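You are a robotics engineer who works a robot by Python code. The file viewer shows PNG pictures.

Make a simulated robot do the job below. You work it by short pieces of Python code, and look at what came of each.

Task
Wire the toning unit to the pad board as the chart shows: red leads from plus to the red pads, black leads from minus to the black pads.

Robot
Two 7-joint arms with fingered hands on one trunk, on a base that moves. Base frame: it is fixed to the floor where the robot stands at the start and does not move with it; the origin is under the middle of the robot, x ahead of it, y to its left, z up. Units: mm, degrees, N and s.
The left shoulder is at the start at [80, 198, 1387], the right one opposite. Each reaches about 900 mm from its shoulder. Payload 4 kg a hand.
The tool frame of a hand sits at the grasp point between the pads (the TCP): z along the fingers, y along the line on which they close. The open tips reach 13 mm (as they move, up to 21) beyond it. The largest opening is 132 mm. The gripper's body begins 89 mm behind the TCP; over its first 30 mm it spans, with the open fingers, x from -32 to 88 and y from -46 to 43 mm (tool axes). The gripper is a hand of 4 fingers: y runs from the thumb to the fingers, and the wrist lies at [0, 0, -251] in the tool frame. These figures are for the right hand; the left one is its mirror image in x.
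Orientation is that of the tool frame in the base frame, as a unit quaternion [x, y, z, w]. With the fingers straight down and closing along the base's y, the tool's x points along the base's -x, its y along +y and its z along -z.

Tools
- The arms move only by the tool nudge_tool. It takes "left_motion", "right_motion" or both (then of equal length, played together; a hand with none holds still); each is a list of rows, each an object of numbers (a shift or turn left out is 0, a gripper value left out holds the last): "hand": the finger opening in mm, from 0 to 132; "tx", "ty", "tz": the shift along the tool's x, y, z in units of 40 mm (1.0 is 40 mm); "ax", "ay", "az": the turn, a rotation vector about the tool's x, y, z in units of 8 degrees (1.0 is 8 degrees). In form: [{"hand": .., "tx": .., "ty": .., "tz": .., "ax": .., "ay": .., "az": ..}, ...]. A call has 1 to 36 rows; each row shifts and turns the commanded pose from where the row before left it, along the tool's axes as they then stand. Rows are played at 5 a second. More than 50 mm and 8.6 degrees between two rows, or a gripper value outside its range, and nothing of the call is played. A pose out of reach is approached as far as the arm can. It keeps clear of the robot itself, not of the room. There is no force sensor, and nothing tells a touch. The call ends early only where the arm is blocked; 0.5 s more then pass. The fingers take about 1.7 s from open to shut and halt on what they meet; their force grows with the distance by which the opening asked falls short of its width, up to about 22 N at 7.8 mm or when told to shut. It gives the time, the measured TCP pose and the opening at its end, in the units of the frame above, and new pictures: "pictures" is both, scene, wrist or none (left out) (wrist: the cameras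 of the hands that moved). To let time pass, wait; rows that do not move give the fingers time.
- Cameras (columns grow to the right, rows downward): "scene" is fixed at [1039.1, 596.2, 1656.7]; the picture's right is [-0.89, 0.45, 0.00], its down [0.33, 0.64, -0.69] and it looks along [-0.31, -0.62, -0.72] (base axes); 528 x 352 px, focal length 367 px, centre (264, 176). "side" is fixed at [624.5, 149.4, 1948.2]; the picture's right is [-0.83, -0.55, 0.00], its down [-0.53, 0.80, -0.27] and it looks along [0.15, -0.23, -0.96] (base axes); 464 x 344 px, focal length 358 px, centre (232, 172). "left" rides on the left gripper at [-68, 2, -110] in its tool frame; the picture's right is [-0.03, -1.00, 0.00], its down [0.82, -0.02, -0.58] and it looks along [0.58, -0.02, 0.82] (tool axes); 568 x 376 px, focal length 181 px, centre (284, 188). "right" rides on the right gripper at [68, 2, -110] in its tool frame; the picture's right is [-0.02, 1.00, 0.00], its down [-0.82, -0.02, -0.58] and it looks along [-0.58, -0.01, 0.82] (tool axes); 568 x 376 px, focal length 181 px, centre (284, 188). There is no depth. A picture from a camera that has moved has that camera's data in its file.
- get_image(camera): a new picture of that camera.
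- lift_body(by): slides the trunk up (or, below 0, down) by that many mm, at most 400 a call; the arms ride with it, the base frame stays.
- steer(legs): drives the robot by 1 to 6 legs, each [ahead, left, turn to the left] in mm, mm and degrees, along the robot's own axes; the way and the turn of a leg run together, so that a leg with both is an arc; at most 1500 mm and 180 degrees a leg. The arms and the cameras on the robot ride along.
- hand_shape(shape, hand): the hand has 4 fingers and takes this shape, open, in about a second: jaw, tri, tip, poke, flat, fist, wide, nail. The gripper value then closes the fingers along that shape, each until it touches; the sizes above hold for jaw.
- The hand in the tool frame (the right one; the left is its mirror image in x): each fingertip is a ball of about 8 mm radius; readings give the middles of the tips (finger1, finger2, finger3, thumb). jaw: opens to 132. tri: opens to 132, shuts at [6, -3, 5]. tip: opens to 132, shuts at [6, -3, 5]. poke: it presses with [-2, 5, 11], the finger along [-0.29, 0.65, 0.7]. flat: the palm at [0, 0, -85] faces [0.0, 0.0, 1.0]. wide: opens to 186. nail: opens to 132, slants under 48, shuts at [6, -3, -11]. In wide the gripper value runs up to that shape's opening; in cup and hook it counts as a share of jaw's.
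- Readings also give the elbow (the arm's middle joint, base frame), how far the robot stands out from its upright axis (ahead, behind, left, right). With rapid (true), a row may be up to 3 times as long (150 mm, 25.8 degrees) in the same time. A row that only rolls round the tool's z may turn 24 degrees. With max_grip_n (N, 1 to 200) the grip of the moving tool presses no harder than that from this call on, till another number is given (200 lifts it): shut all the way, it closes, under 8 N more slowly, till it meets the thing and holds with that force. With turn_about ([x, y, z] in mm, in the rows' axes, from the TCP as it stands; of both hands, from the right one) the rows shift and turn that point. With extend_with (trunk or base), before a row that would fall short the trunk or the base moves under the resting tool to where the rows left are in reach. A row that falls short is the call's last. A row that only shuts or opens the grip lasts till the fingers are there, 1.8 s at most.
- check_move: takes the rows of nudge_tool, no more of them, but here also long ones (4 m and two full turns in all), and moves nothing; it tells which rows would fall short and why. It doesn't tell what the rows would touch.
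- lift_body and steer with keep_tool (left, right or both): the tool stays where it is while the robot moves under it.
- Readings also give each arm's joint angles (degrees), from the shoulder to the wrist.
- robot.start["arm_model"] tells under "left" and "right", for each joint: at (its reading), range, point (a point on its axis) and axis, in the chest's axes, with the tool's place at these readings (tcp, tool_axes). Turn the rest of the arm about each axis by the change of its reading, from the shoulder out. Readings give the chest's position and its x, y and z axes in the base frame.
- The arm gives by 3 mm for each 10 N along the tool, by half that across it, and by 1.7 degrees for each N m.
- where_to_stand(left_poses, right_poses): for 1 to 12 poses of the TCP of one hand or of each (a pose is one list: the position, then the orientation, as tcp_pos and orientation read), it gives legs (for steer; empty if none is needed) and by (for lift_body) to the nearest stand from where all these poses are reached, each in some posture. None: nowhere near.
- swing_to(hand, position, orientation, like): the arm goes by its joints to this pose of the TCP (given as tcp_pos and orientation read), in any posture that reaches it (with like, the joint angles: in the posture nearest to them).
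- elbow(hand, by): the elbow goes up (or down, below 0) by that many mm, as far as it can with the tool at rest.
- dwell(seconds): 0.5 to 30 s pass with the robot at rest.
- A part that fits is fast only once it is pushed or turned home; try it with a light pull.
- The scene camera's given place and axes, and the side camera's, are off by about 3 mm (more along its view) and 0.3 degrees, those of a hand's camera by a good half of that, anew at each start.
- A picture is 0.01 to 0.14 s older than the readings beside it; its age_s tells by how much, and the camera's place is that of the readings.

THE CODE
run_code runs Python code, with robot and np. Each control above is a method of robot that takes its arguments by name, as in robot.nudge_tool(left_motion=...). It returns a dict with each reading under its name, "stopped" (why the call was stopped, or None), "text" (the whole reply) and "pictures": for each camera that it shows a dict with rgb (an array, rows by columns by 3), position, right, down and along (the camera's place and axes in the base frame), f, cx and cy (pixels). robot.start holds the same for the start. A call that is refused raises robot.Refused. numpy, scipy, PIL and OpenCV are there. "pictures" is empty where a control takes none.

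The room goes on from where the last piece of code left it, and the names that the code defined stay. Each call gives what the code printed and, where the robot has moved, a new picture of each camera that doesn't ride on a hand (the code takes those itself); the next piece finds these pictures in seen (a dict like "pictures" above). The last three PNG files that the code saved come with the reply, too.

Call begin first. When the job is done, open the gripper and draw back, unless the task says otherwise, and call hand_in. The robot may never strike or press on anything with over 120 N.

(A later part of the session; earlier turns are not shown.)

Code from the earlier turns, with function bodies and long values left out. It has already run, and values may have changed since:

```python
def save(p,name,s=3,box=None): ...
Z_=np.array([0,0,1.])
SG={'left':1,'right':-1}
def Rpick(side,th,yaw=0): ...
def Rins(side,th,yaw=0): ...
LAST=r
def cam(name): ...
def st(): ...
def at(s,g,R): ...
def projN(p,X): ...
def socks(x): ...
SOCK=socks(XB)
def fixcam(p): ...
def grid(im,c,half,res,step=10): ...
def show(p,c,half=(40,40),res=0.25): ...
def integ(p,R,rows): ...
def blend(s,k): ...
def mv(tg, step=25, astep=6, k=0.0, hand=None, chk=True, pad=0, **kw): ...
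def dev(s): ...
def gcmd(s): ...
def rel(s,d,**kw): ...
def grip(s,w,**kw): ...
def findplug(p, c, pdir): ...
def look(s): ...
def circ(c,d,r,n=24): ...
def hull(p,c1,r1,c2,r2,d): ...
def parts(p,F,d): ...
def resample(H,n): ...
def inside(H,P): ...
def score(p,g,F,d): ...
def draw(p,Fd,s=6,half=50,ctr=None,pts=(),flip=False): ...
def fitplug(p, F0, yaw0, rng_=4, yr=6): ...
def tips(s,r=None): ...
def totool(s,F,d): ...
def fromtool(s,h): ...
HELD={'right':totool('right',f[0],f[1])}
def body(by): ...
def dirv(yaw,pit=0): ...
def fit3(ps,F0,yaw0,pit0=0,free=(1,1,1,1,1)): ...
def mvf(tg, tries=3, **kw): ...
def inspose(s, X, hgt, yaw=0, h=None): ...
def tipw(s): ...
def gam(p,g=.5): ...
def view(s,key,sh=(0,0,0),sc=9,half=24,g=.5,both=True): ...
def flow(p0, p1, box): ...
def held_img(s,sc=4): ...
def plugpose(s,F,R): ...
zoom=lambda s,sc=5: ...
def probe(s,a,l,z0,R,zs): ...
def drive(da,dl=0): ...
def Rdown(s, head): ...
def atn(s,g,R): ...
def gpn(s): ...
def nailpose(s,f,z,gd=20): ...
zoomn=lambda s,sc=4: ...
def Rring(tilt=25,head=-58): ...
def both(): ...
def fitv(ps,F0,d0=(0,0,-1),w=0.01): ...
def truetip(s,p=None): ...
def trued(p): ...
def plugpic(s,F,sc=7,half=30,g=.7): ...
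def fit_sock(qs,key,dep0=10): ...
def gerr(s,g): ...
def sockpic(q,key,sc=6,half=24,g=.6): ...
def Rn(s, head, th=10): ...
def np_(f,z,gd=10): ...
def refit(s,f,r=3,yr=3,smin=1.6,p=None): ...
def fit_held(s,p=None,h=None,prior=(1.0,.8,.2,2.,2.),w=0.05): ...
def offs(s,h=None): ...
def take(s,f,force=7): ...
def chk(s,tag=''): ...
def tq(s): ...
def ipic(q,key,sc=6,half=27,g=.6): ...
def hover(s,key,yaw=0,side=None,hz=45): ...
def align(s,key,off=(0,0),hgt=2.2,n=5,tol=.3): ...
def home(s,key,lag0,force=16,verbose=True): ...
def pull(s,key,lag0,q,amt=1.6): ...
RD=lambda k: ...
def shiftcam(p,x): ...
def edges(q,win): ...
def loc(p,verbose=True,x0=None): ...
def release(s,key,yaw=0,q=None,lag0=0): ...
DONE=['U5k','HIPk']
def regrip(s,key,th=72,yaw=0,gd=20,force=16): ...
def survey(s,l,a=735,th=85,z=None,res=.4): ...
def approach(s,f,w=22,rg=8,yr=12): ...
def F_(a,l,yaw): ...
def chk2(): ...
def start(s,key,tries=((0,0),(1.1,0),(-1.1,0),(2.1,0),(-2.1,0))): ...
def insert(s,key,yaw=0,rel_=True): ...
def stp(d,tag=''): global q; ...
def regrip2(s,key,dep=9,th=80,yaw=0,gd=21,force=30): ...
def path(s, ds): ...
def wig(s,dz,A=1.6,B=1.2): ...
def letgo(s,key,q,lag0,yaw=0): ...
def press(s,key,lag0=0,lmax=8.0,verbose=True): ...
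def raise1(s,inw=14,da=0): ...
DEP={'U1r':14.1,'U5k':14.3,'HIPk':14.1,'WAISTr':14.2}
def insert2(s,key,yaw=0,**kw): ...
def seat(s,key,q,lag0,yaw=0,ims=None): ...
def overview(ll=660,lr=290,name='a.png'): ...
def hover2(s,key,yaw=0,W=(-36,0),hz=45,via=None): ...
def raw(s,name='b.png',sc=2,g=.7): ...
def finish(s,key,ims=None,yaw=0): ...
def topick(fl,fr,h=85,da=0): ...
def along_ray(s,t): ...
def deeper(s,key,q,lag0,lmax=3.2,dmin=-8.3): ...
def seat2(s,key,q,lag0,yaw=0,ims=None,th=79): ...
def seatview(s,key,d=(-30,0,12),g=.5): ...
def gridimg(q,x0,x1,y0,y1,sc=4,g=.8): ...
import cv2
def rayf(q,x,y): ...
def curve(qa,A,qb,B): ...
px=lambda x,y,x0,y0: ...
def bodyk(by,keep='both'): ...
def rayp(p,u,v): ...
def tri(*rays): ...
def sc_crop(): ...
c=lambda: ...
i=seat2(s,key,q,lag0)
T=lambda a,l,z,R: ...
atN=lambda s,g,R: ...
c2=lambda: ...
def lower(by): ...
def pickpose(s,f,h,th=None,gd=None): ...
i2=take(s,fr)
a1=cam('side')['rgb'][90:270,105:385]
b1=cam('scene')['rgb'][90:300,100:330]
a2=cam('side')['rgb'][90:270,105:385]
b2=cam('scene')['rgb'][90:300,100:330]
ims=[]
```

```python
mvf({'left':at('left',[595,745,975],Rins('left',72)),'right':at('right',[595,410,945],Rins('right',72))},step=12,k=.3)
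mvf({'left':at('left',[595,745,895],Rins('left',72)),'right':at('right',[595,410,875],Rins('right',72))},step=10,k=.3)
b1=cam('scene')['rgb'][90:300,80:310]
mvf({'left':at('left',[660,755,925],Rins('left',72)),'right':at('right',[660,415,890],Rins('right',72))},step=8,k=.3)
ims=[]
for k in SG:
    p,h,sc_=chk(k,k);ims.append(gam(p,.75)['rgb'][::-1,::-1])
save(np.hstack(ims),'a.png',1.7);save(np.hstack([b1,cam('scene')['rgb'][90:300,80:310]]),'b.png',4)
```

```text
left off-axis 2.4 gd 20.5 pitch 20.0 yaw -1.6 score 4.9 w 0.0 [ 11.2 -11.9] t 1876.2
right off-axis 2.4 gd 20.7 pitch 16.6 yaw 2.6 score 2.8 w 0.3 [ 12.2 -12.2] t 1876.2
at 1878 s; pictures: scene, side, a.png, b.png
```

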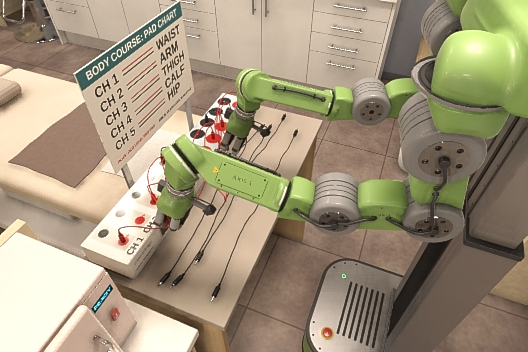

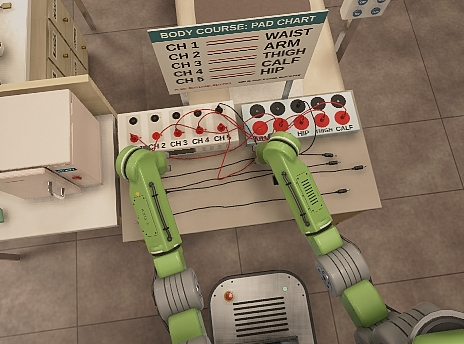

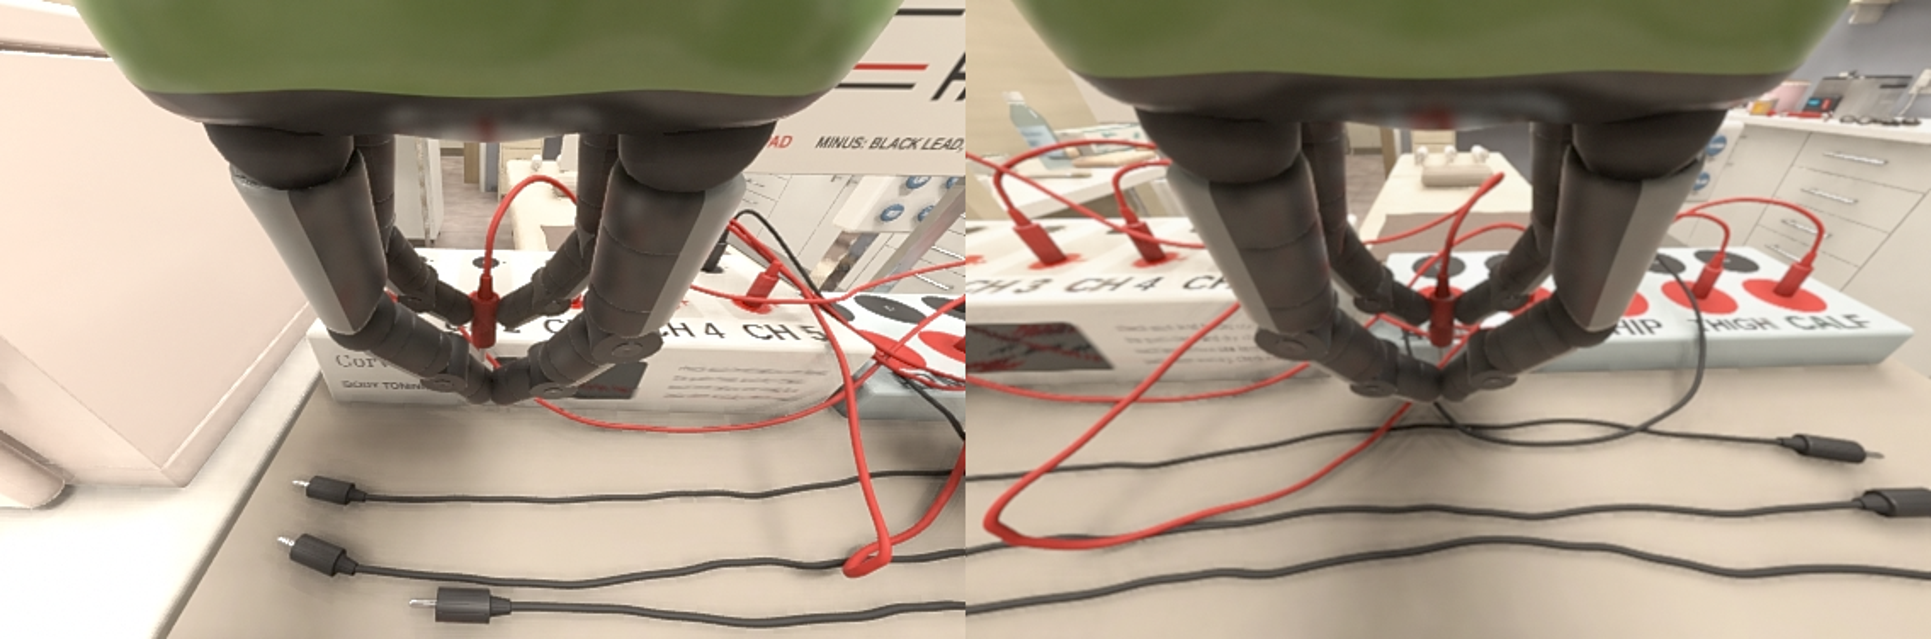

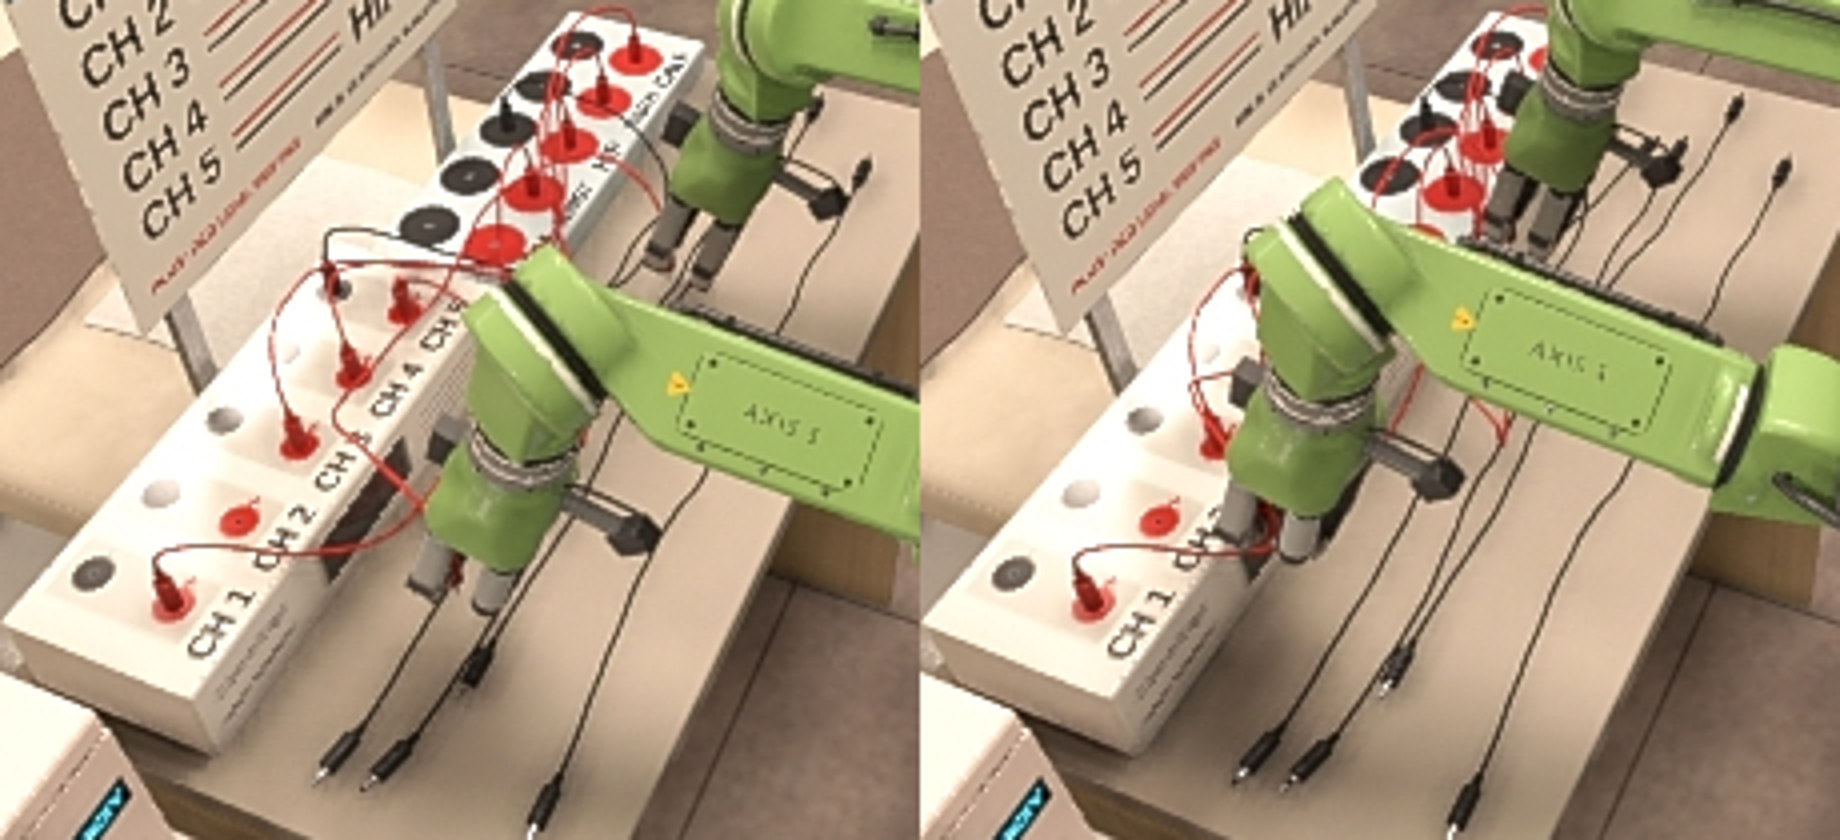

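```python
s='right';key='ARMr'
mvf({s:inspose(s,SOCK[key]+[-50,0,0],30)},step=10,k=.3)
mv({s:inspose(s,SOCK[key]+[-28,0,0],16)},step=8,k=.3)
p,h,sc_=chk(s,'hover');i0=draw(gam(p,.6),[fromtool(s,h)],5,32,flip=True)
mv({s:inspose(s,SOCK[key]+[-12,0,0],9)},step=6);mv({s:inspose(s,SOCK[key],6)},step=6)
q=tq(s);h,x,sc_=fit_held(s,q);print(offs(s,h),sc_,q['tip']-SOCK[key])
save(np.hstack([i0,ipic(q,key,5,32)]),'a.png',1.5);raw(s)
```

```text
hover off-axis 2.7 gd 20.6 pitch 18.3 yaw 1.8 score 2.0 w 0.3 [ 12.2 -12.2] t 1882.9
off-axis 2.7 gd 20.6 pitch 18.1 yaw 1.5 2.8216506585681373 [-0.12  1.65  6.6 ]
at 1887 s; pictures: scene, side, a.png, b.png
```

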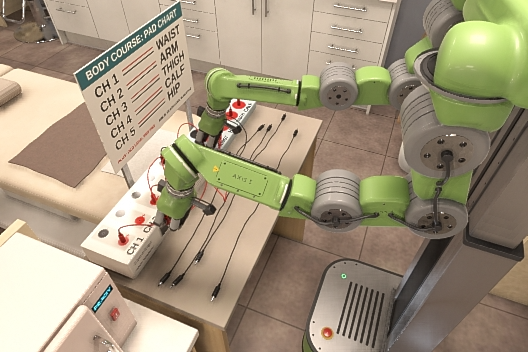

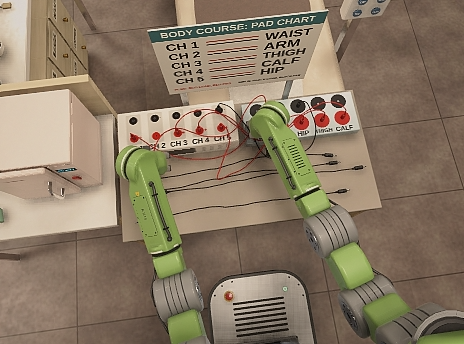

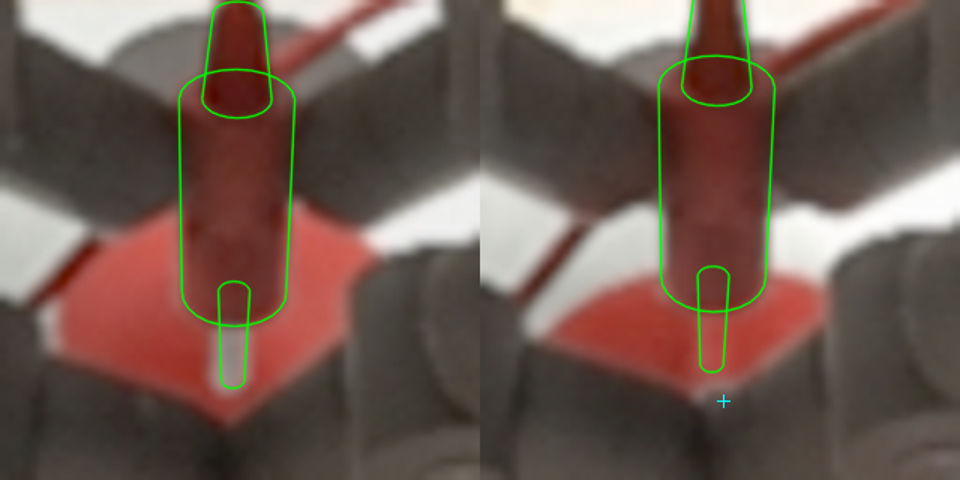

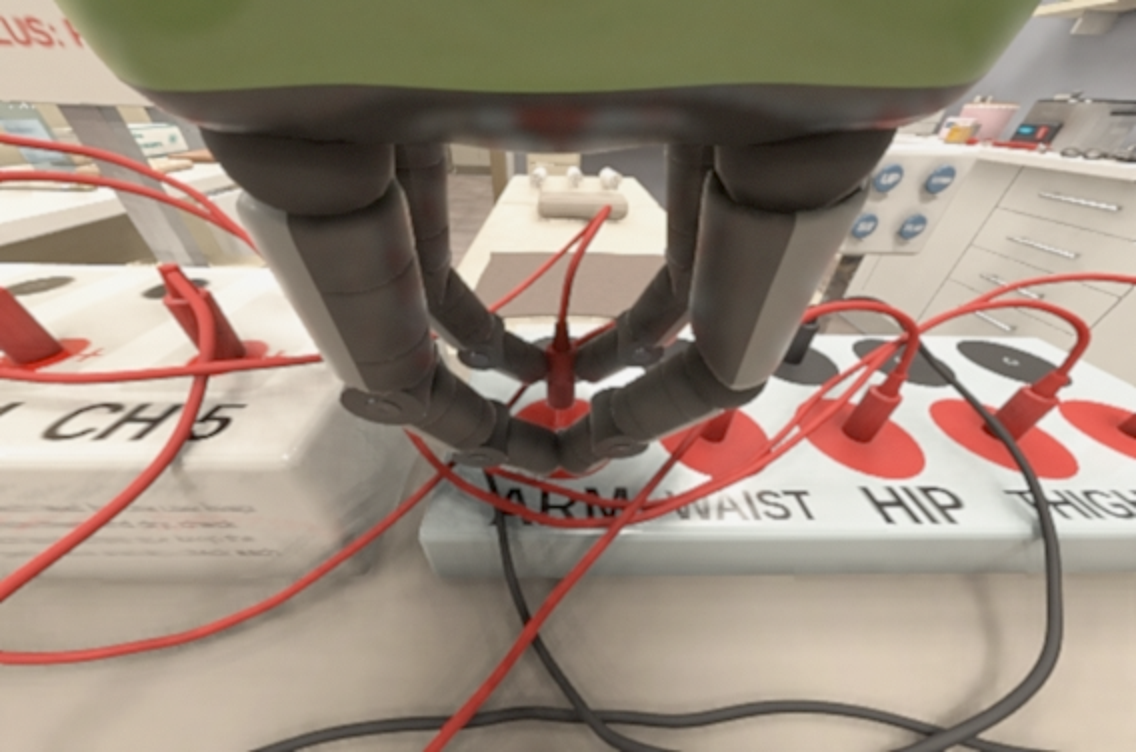

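```python
q,lag0=start(s,key);i1=ipic(q,key,5,32)
q=deeper(s,key,q,lag0);i2=ipic(q,key,5,32)
save(np.hstack([i1,i2]),'a.png',1.5)
assert (q['tip']-SOCK[key])[2]<-6.5
i=seat2(s,key,q,lag0,ims=[i1,i2],th=84);save(i,'a.png',1.4);raw(s)
```

```text
aligned [-0.23 -0.26  2.25] lag [-0.08  0.43  0.12] 3
  start (0, 0) [(-1.1, -0.1), (-1.3, 1.2), (-1.7, 2.5)]
  after miss off-axis 2.8 gd 20.6 pitch 17.4 yaw 1.5 [-0.5 -0.1  0.   0.4 -0.1] 2.6
  aligned [0.96 0.05 2.54] lag [0.51 0.42 1.12] 4
  start (1.1, 0) [(-1.3, -0.4), (-1.6, 0.9), (-1.9, 2.2), (-2.4, 3.2)]
  after miss off-axis 2.9 gd 20.6 pitch 17.0 yaw 1.6 [-0.6 -0.2  0.   0.3 -0.4] 2.4
Traceback (most recent call last):
  File "code187", line 2, in <module>
    q,lag0=start(s,key);i1=ipic(q,key,5,32)
           ~~~~~^^^^^^^
  File "code98", line 19, in start
    save(ipic(q,key),'a.png',1.5);raise RuntimeError('plug shifted')
                                  ^^^^^^^^^^^^^^^^^^^^^^^^^^^^^^^^^^
RuntimeError: plug shifted
at 1904 s; pictures: scene, side, a.png
```

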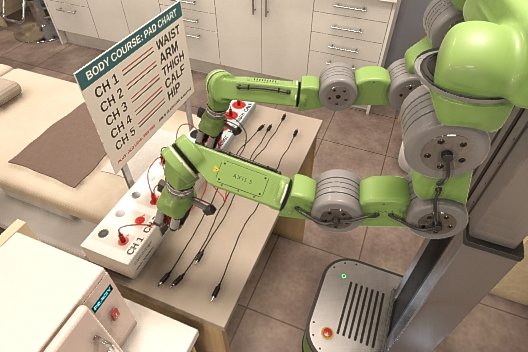

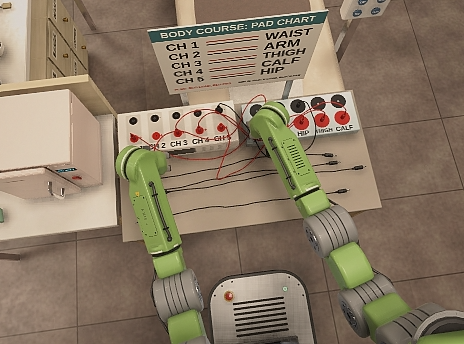

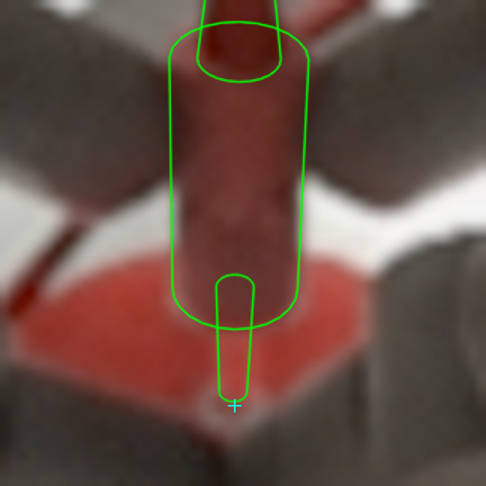

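```python
q=tq(s);h,x,sc_=fit_held(s,q);print(offs(s,h),sc_);HELD[s]=h
def zoomtip(q,key,half=11,sc=22):
    c_=projN(q,SOCK[key]+Z_*2);c_=np.round(np.array(c_).ravel()[:2]).astype(int)
    im=q['rgb'][c_[1]-half:c_[1]+half,c_[0]-half:c_[0]+half].astype(float)
    gch=im[...,1];gch=np.clip((gch-gch.min())/(np.percentile(gch,99.5)-gch.min()),0,1)**.7*255
    o=cv2.resize(np.dstack([gch]*3).astype(np.uint8),None,fx=sc,fy=sc,interpolation=cv2.INTER_CUBIC)
    for X,col in((SOCK[key],(0,255,255)),(q['tip'],(0,255,0))):
        u=(np.array(projN(q,X)).ravel()[:2]-(c_-half)+.5)*sc;cv2.drawMarker(o,(int(u[0]),int(u[1])),col,0,14,1)
    return o[::-1,::-1]
ims=[]
for hh in (3.5,.6):
    q=align(s,key,(0,0),hgt=hh,tol=.35);ims.append(zoomtip(q,key))
x=loc(look(s),True)
save(np.hstack(ims),'a.png',1.5)
```

```text
off-axis 2.9 gd 20.7 pitch 16.9 yaw 1.7 2.486218250435501
  aligned [-0.05 -0.25  3.51] lag [0.34 0.2  0.23] 3
  aligned [0.32 0.02 0.58] lag [ 0.63  0.26 -0.75] 1
  loc [('U4r', 19), ('U5r', 21), ('WAISTr', 15), ('HIPr', 29), ('THIGHr', 35)] [ 0.54  0.24 -0.63  0.11 -0.22 -0.17] med res 0.28
at 1911 s; pictures: scene, side, a.png
```

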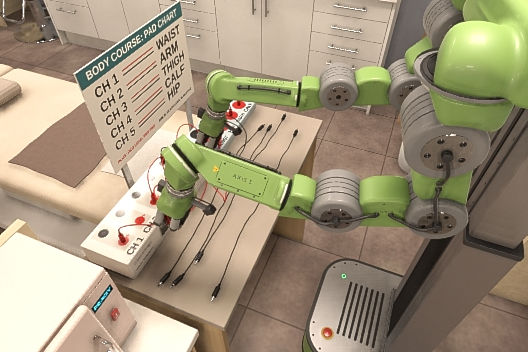

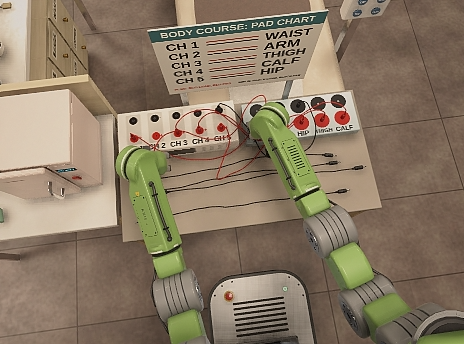

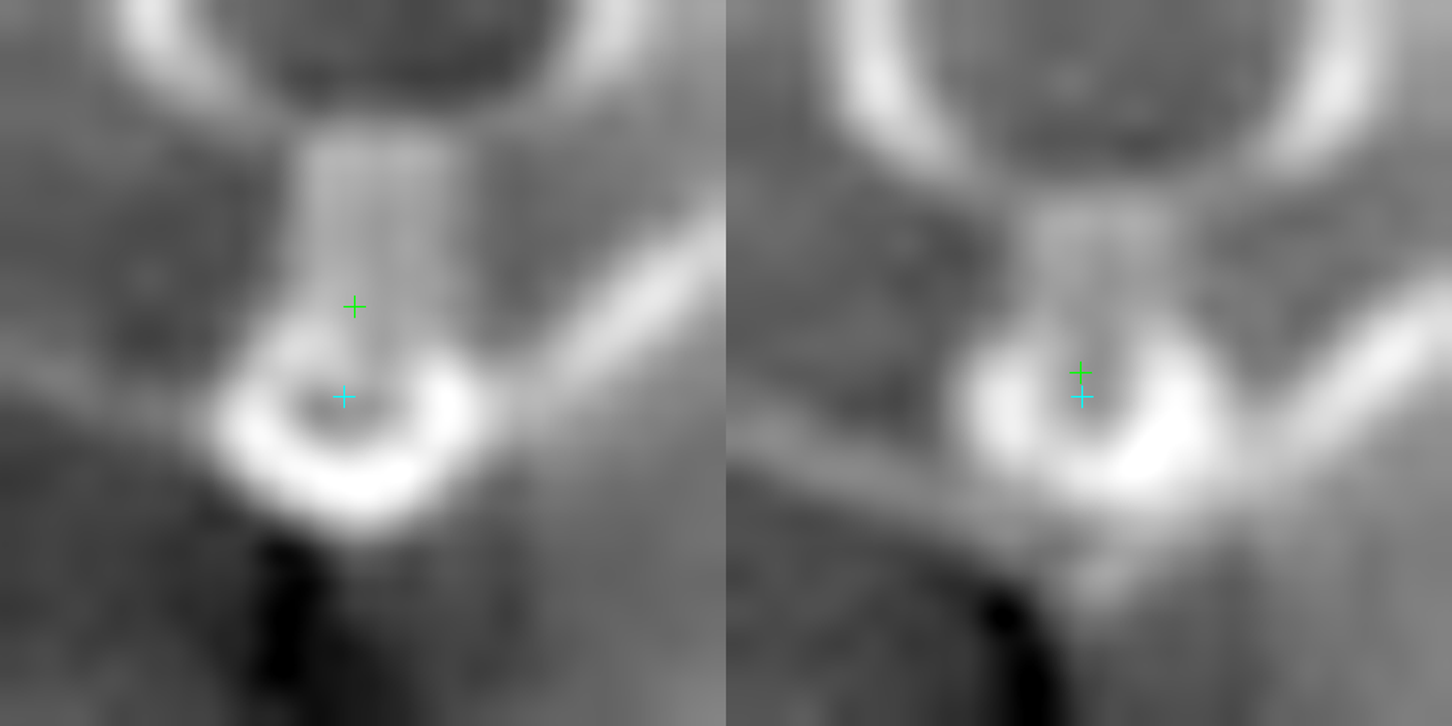

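```python
rel(s,[0,0,2])
q,lag0=start(s,key,tries=((-.3,.4),(-1.3,.4),(.8,.5),(2,.4)));i1=ipic(q,key,5,32)
q=deeper(s,key,q,lag0);i2=ipic(q,key,5,32)
save(np.hstack([i1,i2]),'a.png',1.5)
assert (q['tip']-SOCK[key])[2]<-6.5
i=seat2(s,key,q,lag0,ims=[i1,i2],th=84);save(i,'a.png',1.4);raw(s)
```

```text
aligned [-0.28  0.35  2.7 ] lag [ 0.01  0.11 -0.29] 2
  start (-0.3, 0.4) [(-0.2, 0.8), (-1.6, 1.0), (-1.8, 2.4)]
  after miss off-axis 3.0 gd 20.7 pitch 17.0 yaw 1.6 [-0.  -0.   0.   0.   0.1] 2.6
  aligned [-1.37  0.77  2.33] lag [0.08 0.13 0.35] 4
  start (-1.3, 0.4) [(-0.8, 0.2), (-1.6, 0.9), (-1.9, 2.2), (-2.2, 3.4)]
  after miss off-axis 3.0 gd 20.7 pitch 16.8 yaw 1.6 [-0.  -0.   0.   0.  -0.1] 2.3
  aligned [1.26 0.21 2.03] lag [ 0.15 -0.41 -0.54] 4
  start (0.8, 0.5) [(0.2, 1.1), (-1.0, 1.6), (-1.5, 2.6)]
  after miss off-axis 3.0 gd 20.7 pitch 17.1 yaw 1.7 [-0.1 -0.   0.  -0.1  0.2] 2.8
  aligned [1.9  0.58 2.53] lag [ 0.66 -0.05  0.91] 1
  start (2, 0.4) [(-1.4, -0.4), (-1.6, 1.0), (-2.0, 2.1), (-2.3, 3.3)]
  after miss off-axis 3.0 gd 20.7 pitch 17.0 yaw 1.6 [-0.  -0.   0.   0.1  0.2] 2.6
Traceback (most recent call last):
  File "code189", line 3, in <module>
    q,lag0=start(s,key,tries=((-.3,.4),(-1.3,.4),(.8,.5),(2,.4)));i1=ipic(q,key,5,32)
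           ~~~~~^^^^^^^^^^^^^^^^^^^^^^^^^^^^^^^^^^^^^^^^^^^^^^^^^
  File "code98", line 20, in start
    raise RuntimeError('did not enter')
RuntimeError: did not enter
at 1940 s; pictures: scene, side
```

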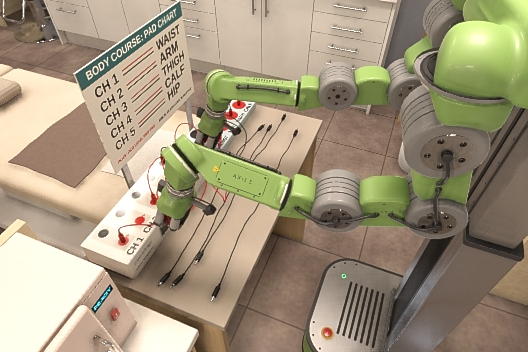

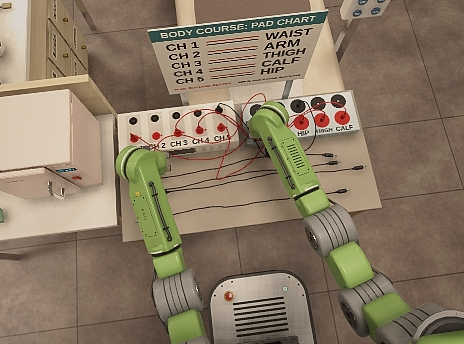

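```python
q=align(s,key,(.8,.3));lag0=q['lag'][2];ims=[zoomtip(q,key)]
rel(s,[0,0,-(q['tip']-SOCK[key])[2]-1.0]);q=tq(s);print(q['tip']-SOCK[key],q['lag'],dev(s),LAST[s+'_fingertips']);ims.append(zoomtip(q,key))
rel(s,[0,0,-2.2]);q=tq(s);print(q['tip']-SOCK[key],q['lag'],dev(s),LAST[s+'_fingertips']);ims.append(zoomtip(q,key))
save(np.hstack(ims),'a.png',1.2);save(gam(q,.7)['rgb'][::-1,::-1][110:290,150:420],'b.png',6);save(cam('scene')['rgb'][90:190,160:270],'c.png',8);st()
```

```text
aligned [0.54 0.55 2.33] lag [0.13 0.73 0.23] 1
[ 0.49 -0.48 -1.52] [ 0.09 -0.3  -0.28] [ 0.48 -1.46  0.66  0.18  0.18 -0.19] [[17.5, 7.0, 4.8], [-17.6, 12.4, 5.3], [-18.1, -12.0, 6.2], [18.3, -4.5, 5.0]]
[ 0.94 -0.18 -1.89] [ 0.45 -0.02  1.49] [ 0.81 -1.08  2.46  0.15 -0.08 -0.09] [[17.5, 7.0, 4.8], [-17.6, 12.4, 5.3], [-18.0, -12.0, 5.0], [18.3, -4.5, 5.0]]
left [641.6  754.69 924.9 ] z [0.31, -0.0, -0.95] w 0.0 q [11.7, -13.9, 79.9, 42.1, 38.9, -109.8, -64.9] elb [ 265.27  695.06 1104.9 ]
right [729.55 417.34 866.6 ] z [0.3, -0.03, -0.95] w 0.0 q [-16.6, 20.5, 51.3, 20.9, 20.3, -91.1, -46.3] elb [ 354.81  340.03 1128.6 ]
chest [  61.6   473.41 1304.  ] t 1944.6
at 1946 s; pictures: scene, side, a.png, b.png, c.png
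```

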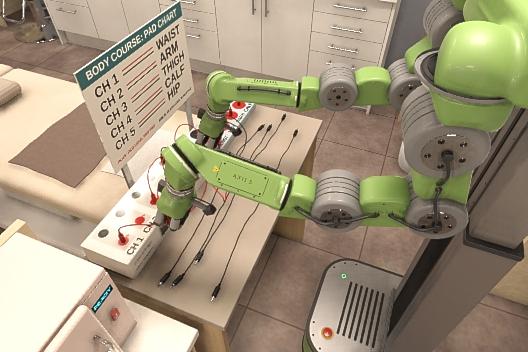

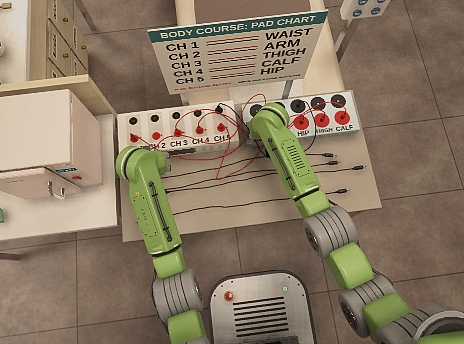

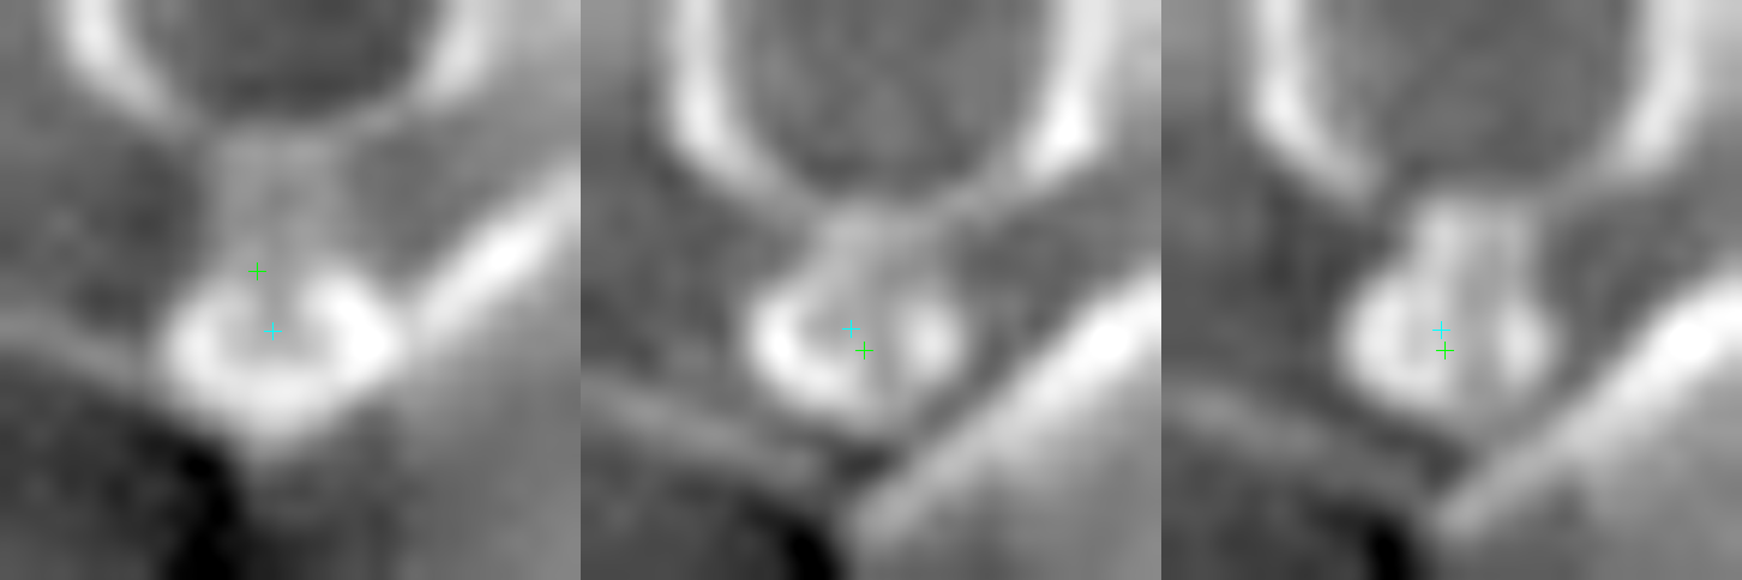

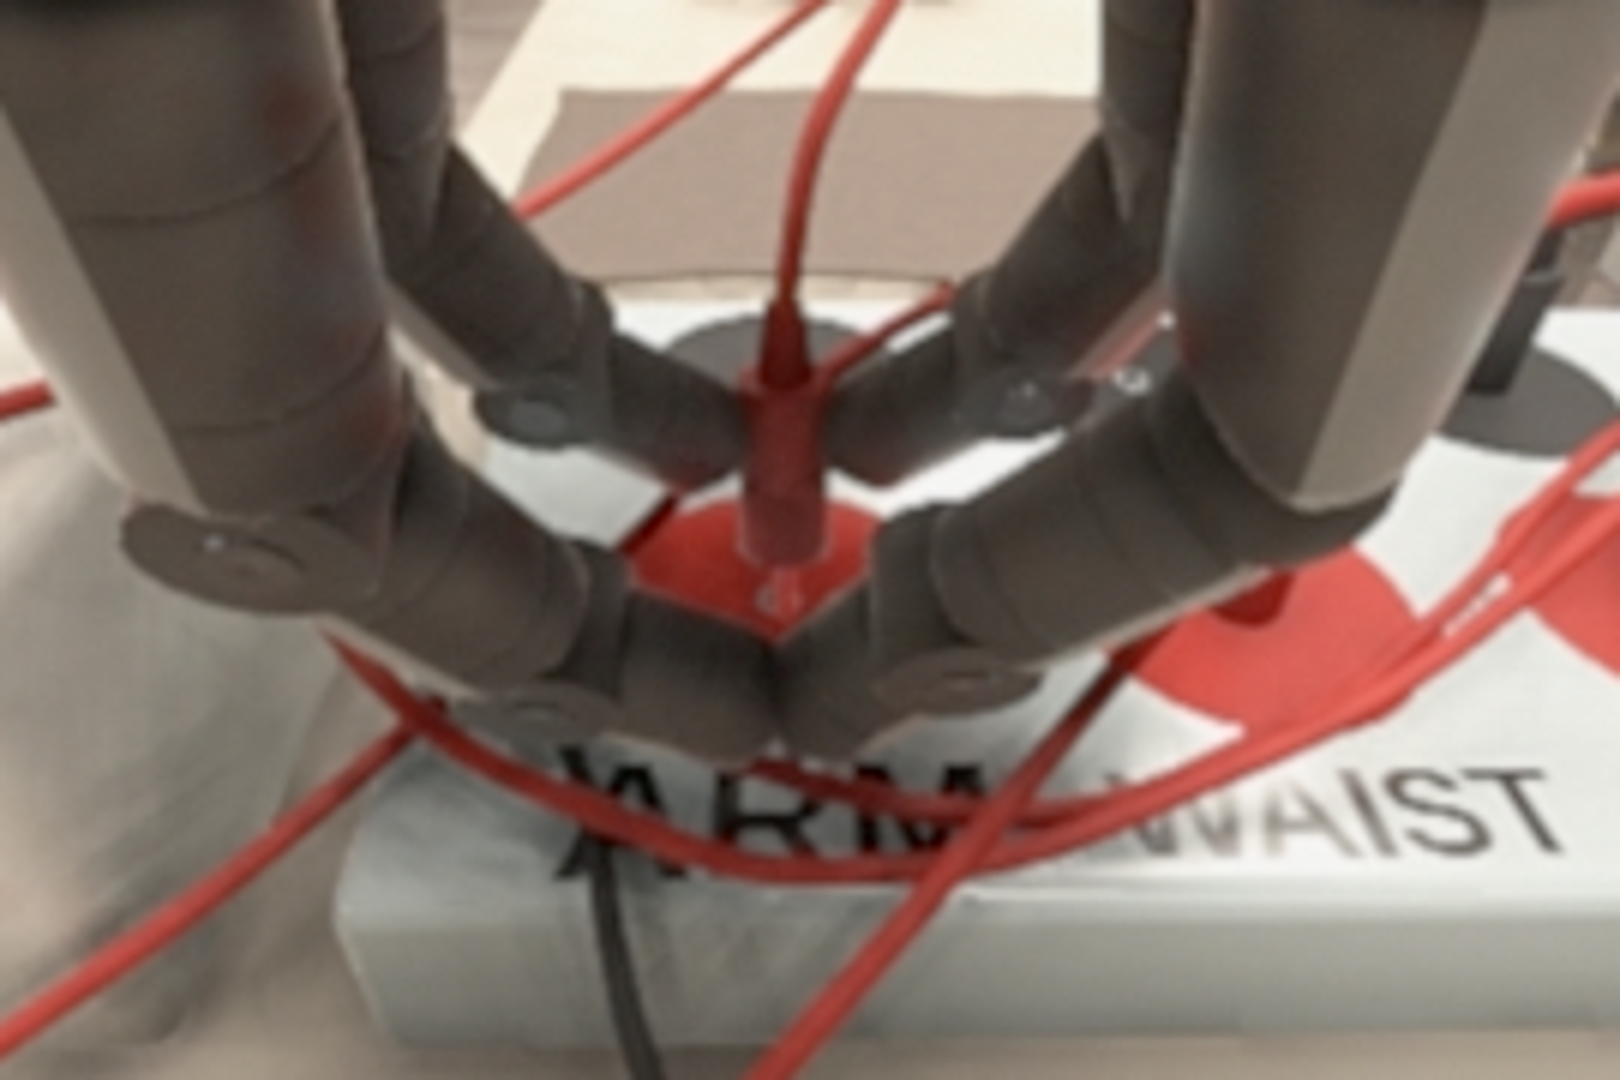

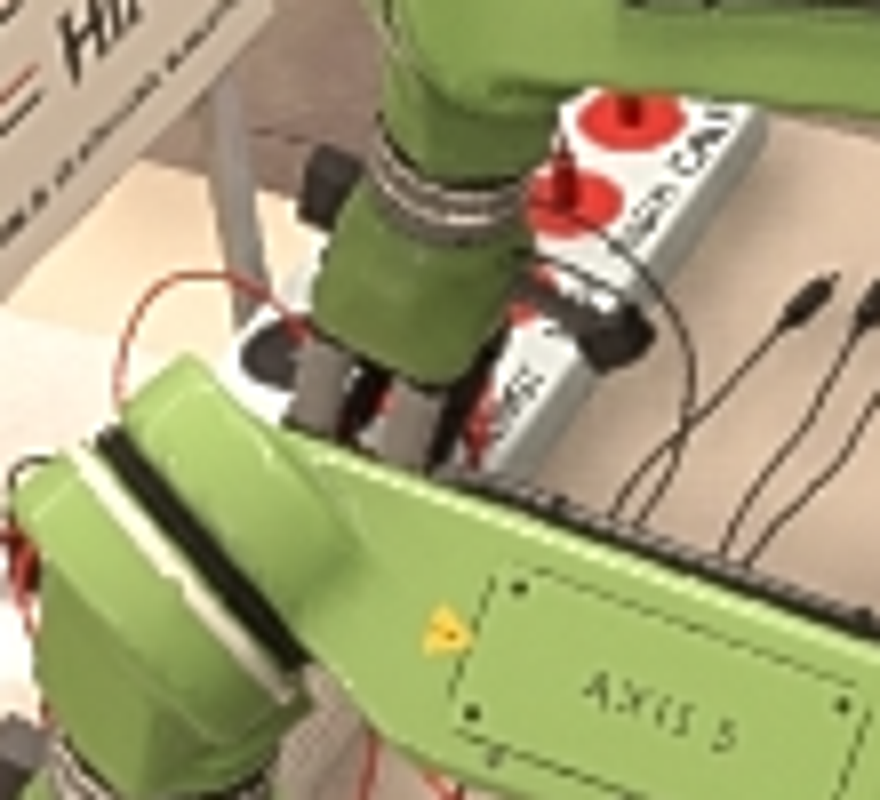

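```python
rel(s,[0,0,4.5]);ims=[]
def align2(s,key,off,hgt=-.2,n=7,tol=.25):
    # comes down in small steps while it corrects xy, so the joints do not reverse at the end
    q=tq(s)
    for i in range(n):
        e=q['tip']-SOCK[key]-[off[0],off[1],hgt]
        if np.abs(e[:2]).max()<tol and e[2]<.5 and i>0: break
        rel(s,[-e[0]*.75,-e[1]*.75,-np.clip(e[2]*.6,0,2.5)]);q=tq(s)
    print('  aligned2',q['tip']-SOCK[key],'lag',q['lag'],i);return q
q=align2(s,key,(2.3,.8));ims.append(zoomtip(q,key));lag0=q['lag'][2]
for i in range(3):
    rel(s,[0,0,-1.3]);q=tq(s);print(q['tip']-SOCK[key],round(q['lag'][2]-lag0,1));ims.append(zoomtip(q,key))
    if q['lag'][2]-lag0>1.9: break
save(np.hstack(ims),'a.png',1)
```

```text
aligned2 [ 2.06  0.56 -0.1 ] lag [ 0.55 -0.13 -0.22] 6
[ 1.59  0.49 -1.35] -0.0
[ 1.96  0.75 -1.61] 1.0
[ 1.89  0.61 -1.96] 2.0
at 1956 s; pictures: scene, side, a.png
```

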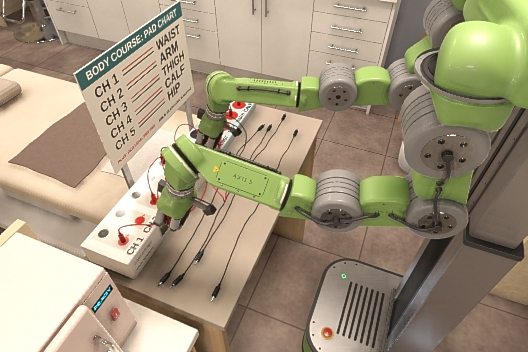

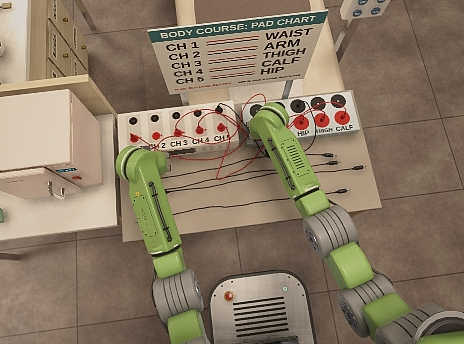

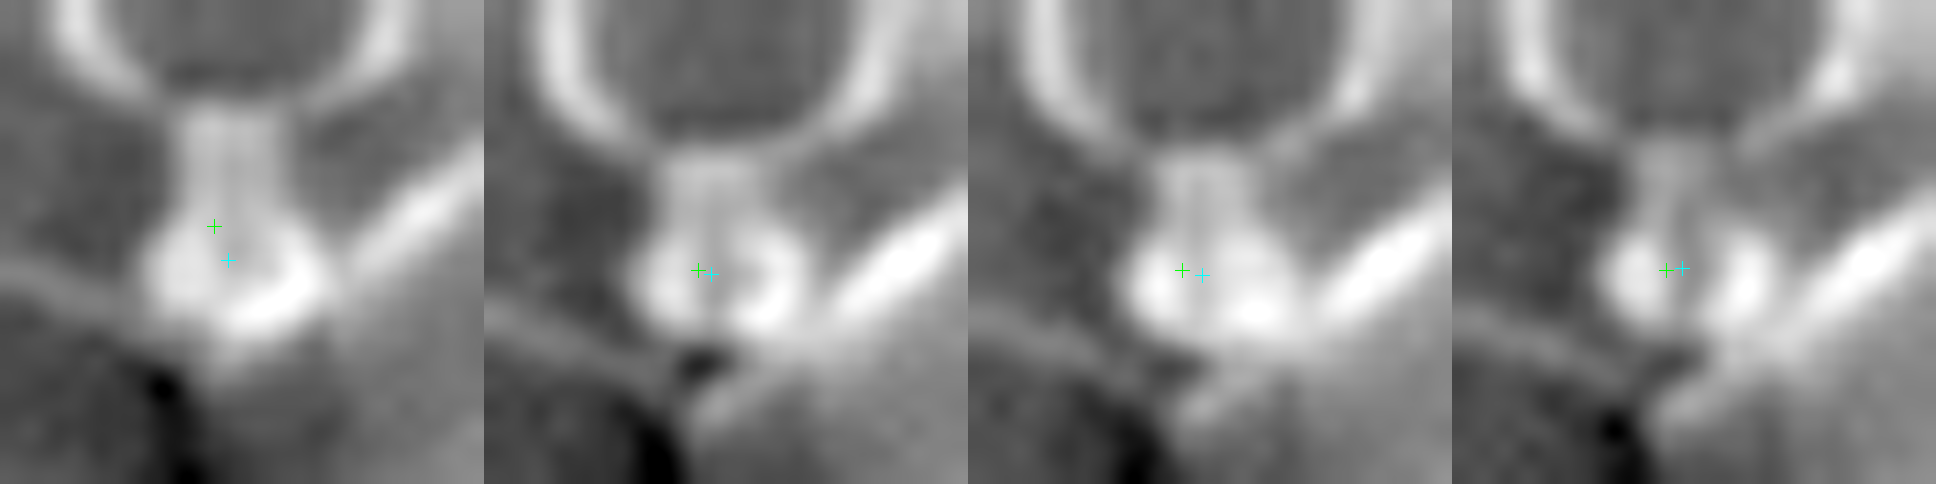

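```python
def tap(s,key,off,hgt=-.2,ims=None):
    q=align2(s,key,off,hgt);lag0=q['lag'][2];log=[]
    for i in range(5):
        rel(s,[0,0,-1.3]);q=tq(s);e=q['tip']-SOCK[key];L=q['lag'][2]-lag0;log.append('%.1f %.1f %.1f/%.1f'%(*e,L))
        if e[2]<-3.6: print('  in',off,' | '.join(log));return q,lag0,True
        if L>2.0: break
    if ims is not None: ims.append(zoomtip(q,key))
    print('  miss',off,' | '.join(log));rel(s,[0,0,L+1.5-e[2]]);return q,lag0,False
rel(s,[0,0,5.5]);ims=[]
for off in ((3.2,.5),(4.3,.5)):
    q,lag0,ok=tap(s,key,off,ims=ims)
    if ok: break
ims.append(zoomtip(q,key));save(np.hstack(ims),'a.png',1.2);h,x,sc_=fit_held(s,q);print(ok,offs(s,h))
```

```text
aligned2 [ 3.42  0.5  -0.14] lag [0.28 0.01 0.23] 2
  in (3.2, 0.5) 3.9 0.4 -1.0/0.5 | 3.9 0.6 -2.3/0.4 | 3.7 0.5 -3.5/0.5 | 3.1 0.4 -4.7/0.7
True off-axis 3.3 gd 20.7 pitch 16.2 yaw 1.1
at 1965 s; pictures: scene, side, a.png
```

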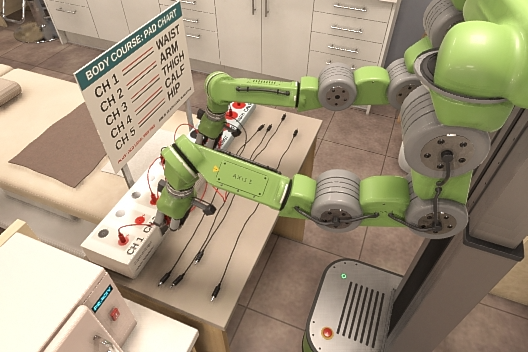

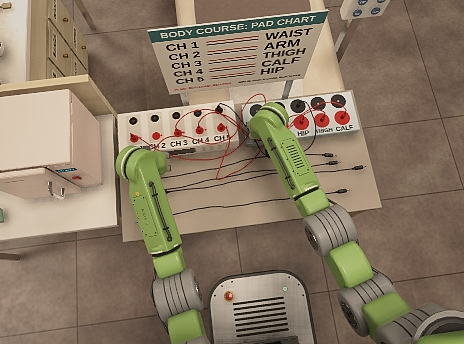

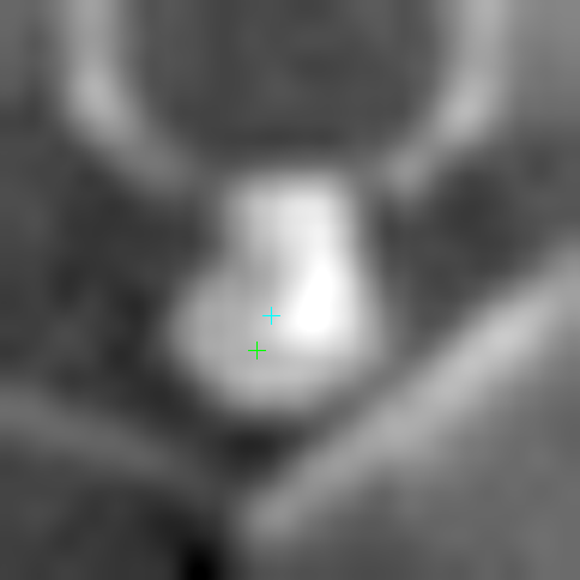

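```python
def deeper(s,key,q,lag0,lmax=3.2,dmin=-8.5,off=None):
    log=[];e=q['tip']-SOCK[key];off=e[:2].copy() if off is None else off
    for i in range(8):
        e=q['tip']-SOCK[key];L=q['lag'][2]-lag0
        if L>lmax or e[2]<dmin: break
        rel(s,[-(e[0]-off[0])*.3,-(e[1]-off[1])*.3,-1.2]);q=tq(s);e=q['tip']-SOCK[key]
        ft=np.array(LAST[s+'_fingertips']);gap=abs(ft[1,1]-ft[2,1])
        log.append('%.1f/%.1f/g%.0f'%(e[2],q['lag'][2]-lag0,gap))
        if gap<18.5: break
    print('  deeper',' | '.join(log));return q
q=deeper(s,key,q,lag0,dmin=-9.3);i2=ipic(q,key,5,32);save(i2,'a.png',1.5)
assert (q['tip']-SOCK[key])[2]<-7
i=seat2(s,key,q,lag0,ims=[i2],th=84);save(i,'a.png',1.4);raw(s)
```

```text
deeper -5.6/1.0/g24 | -6.0/1.7/g24 | -7.8/1.1/g24 | -8.9/1.2/g24 | -9.6/1.7/g24
  seat ARMr [ 6.77  0.5  -0.51] [7.06 1.04 0.29]
  regrip err [-0.34 -0.31  0.32] lag0 [ 0.65 -0.03 -0.07]
  press p -7.4/1.5/x0.3 | p -7.8/3.1/x1.0 | w -8.8/3.4/x1.4 | w -9.5/3.9/x1.6 | w -10.0/4.7/x1.7 | w -10.5/5.4/x2.0 | w -11.2/6.0/x2.2 | w -12.6/5.7/x1.6 | w -13.7/5.6/x2.1 | w -14.8/5.5/x1.8 | w -15.2/6.3/x2.4 | w -15.5/7.0/x2.6 | w -15.6/7.8/x2.7
  seat ARMr [14.49  0.28 -0.63] [13.89 -0.73  0.14]
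ARMr depth 14.2
at 2022 s; pictures: scene, side, a.png, b.png
```

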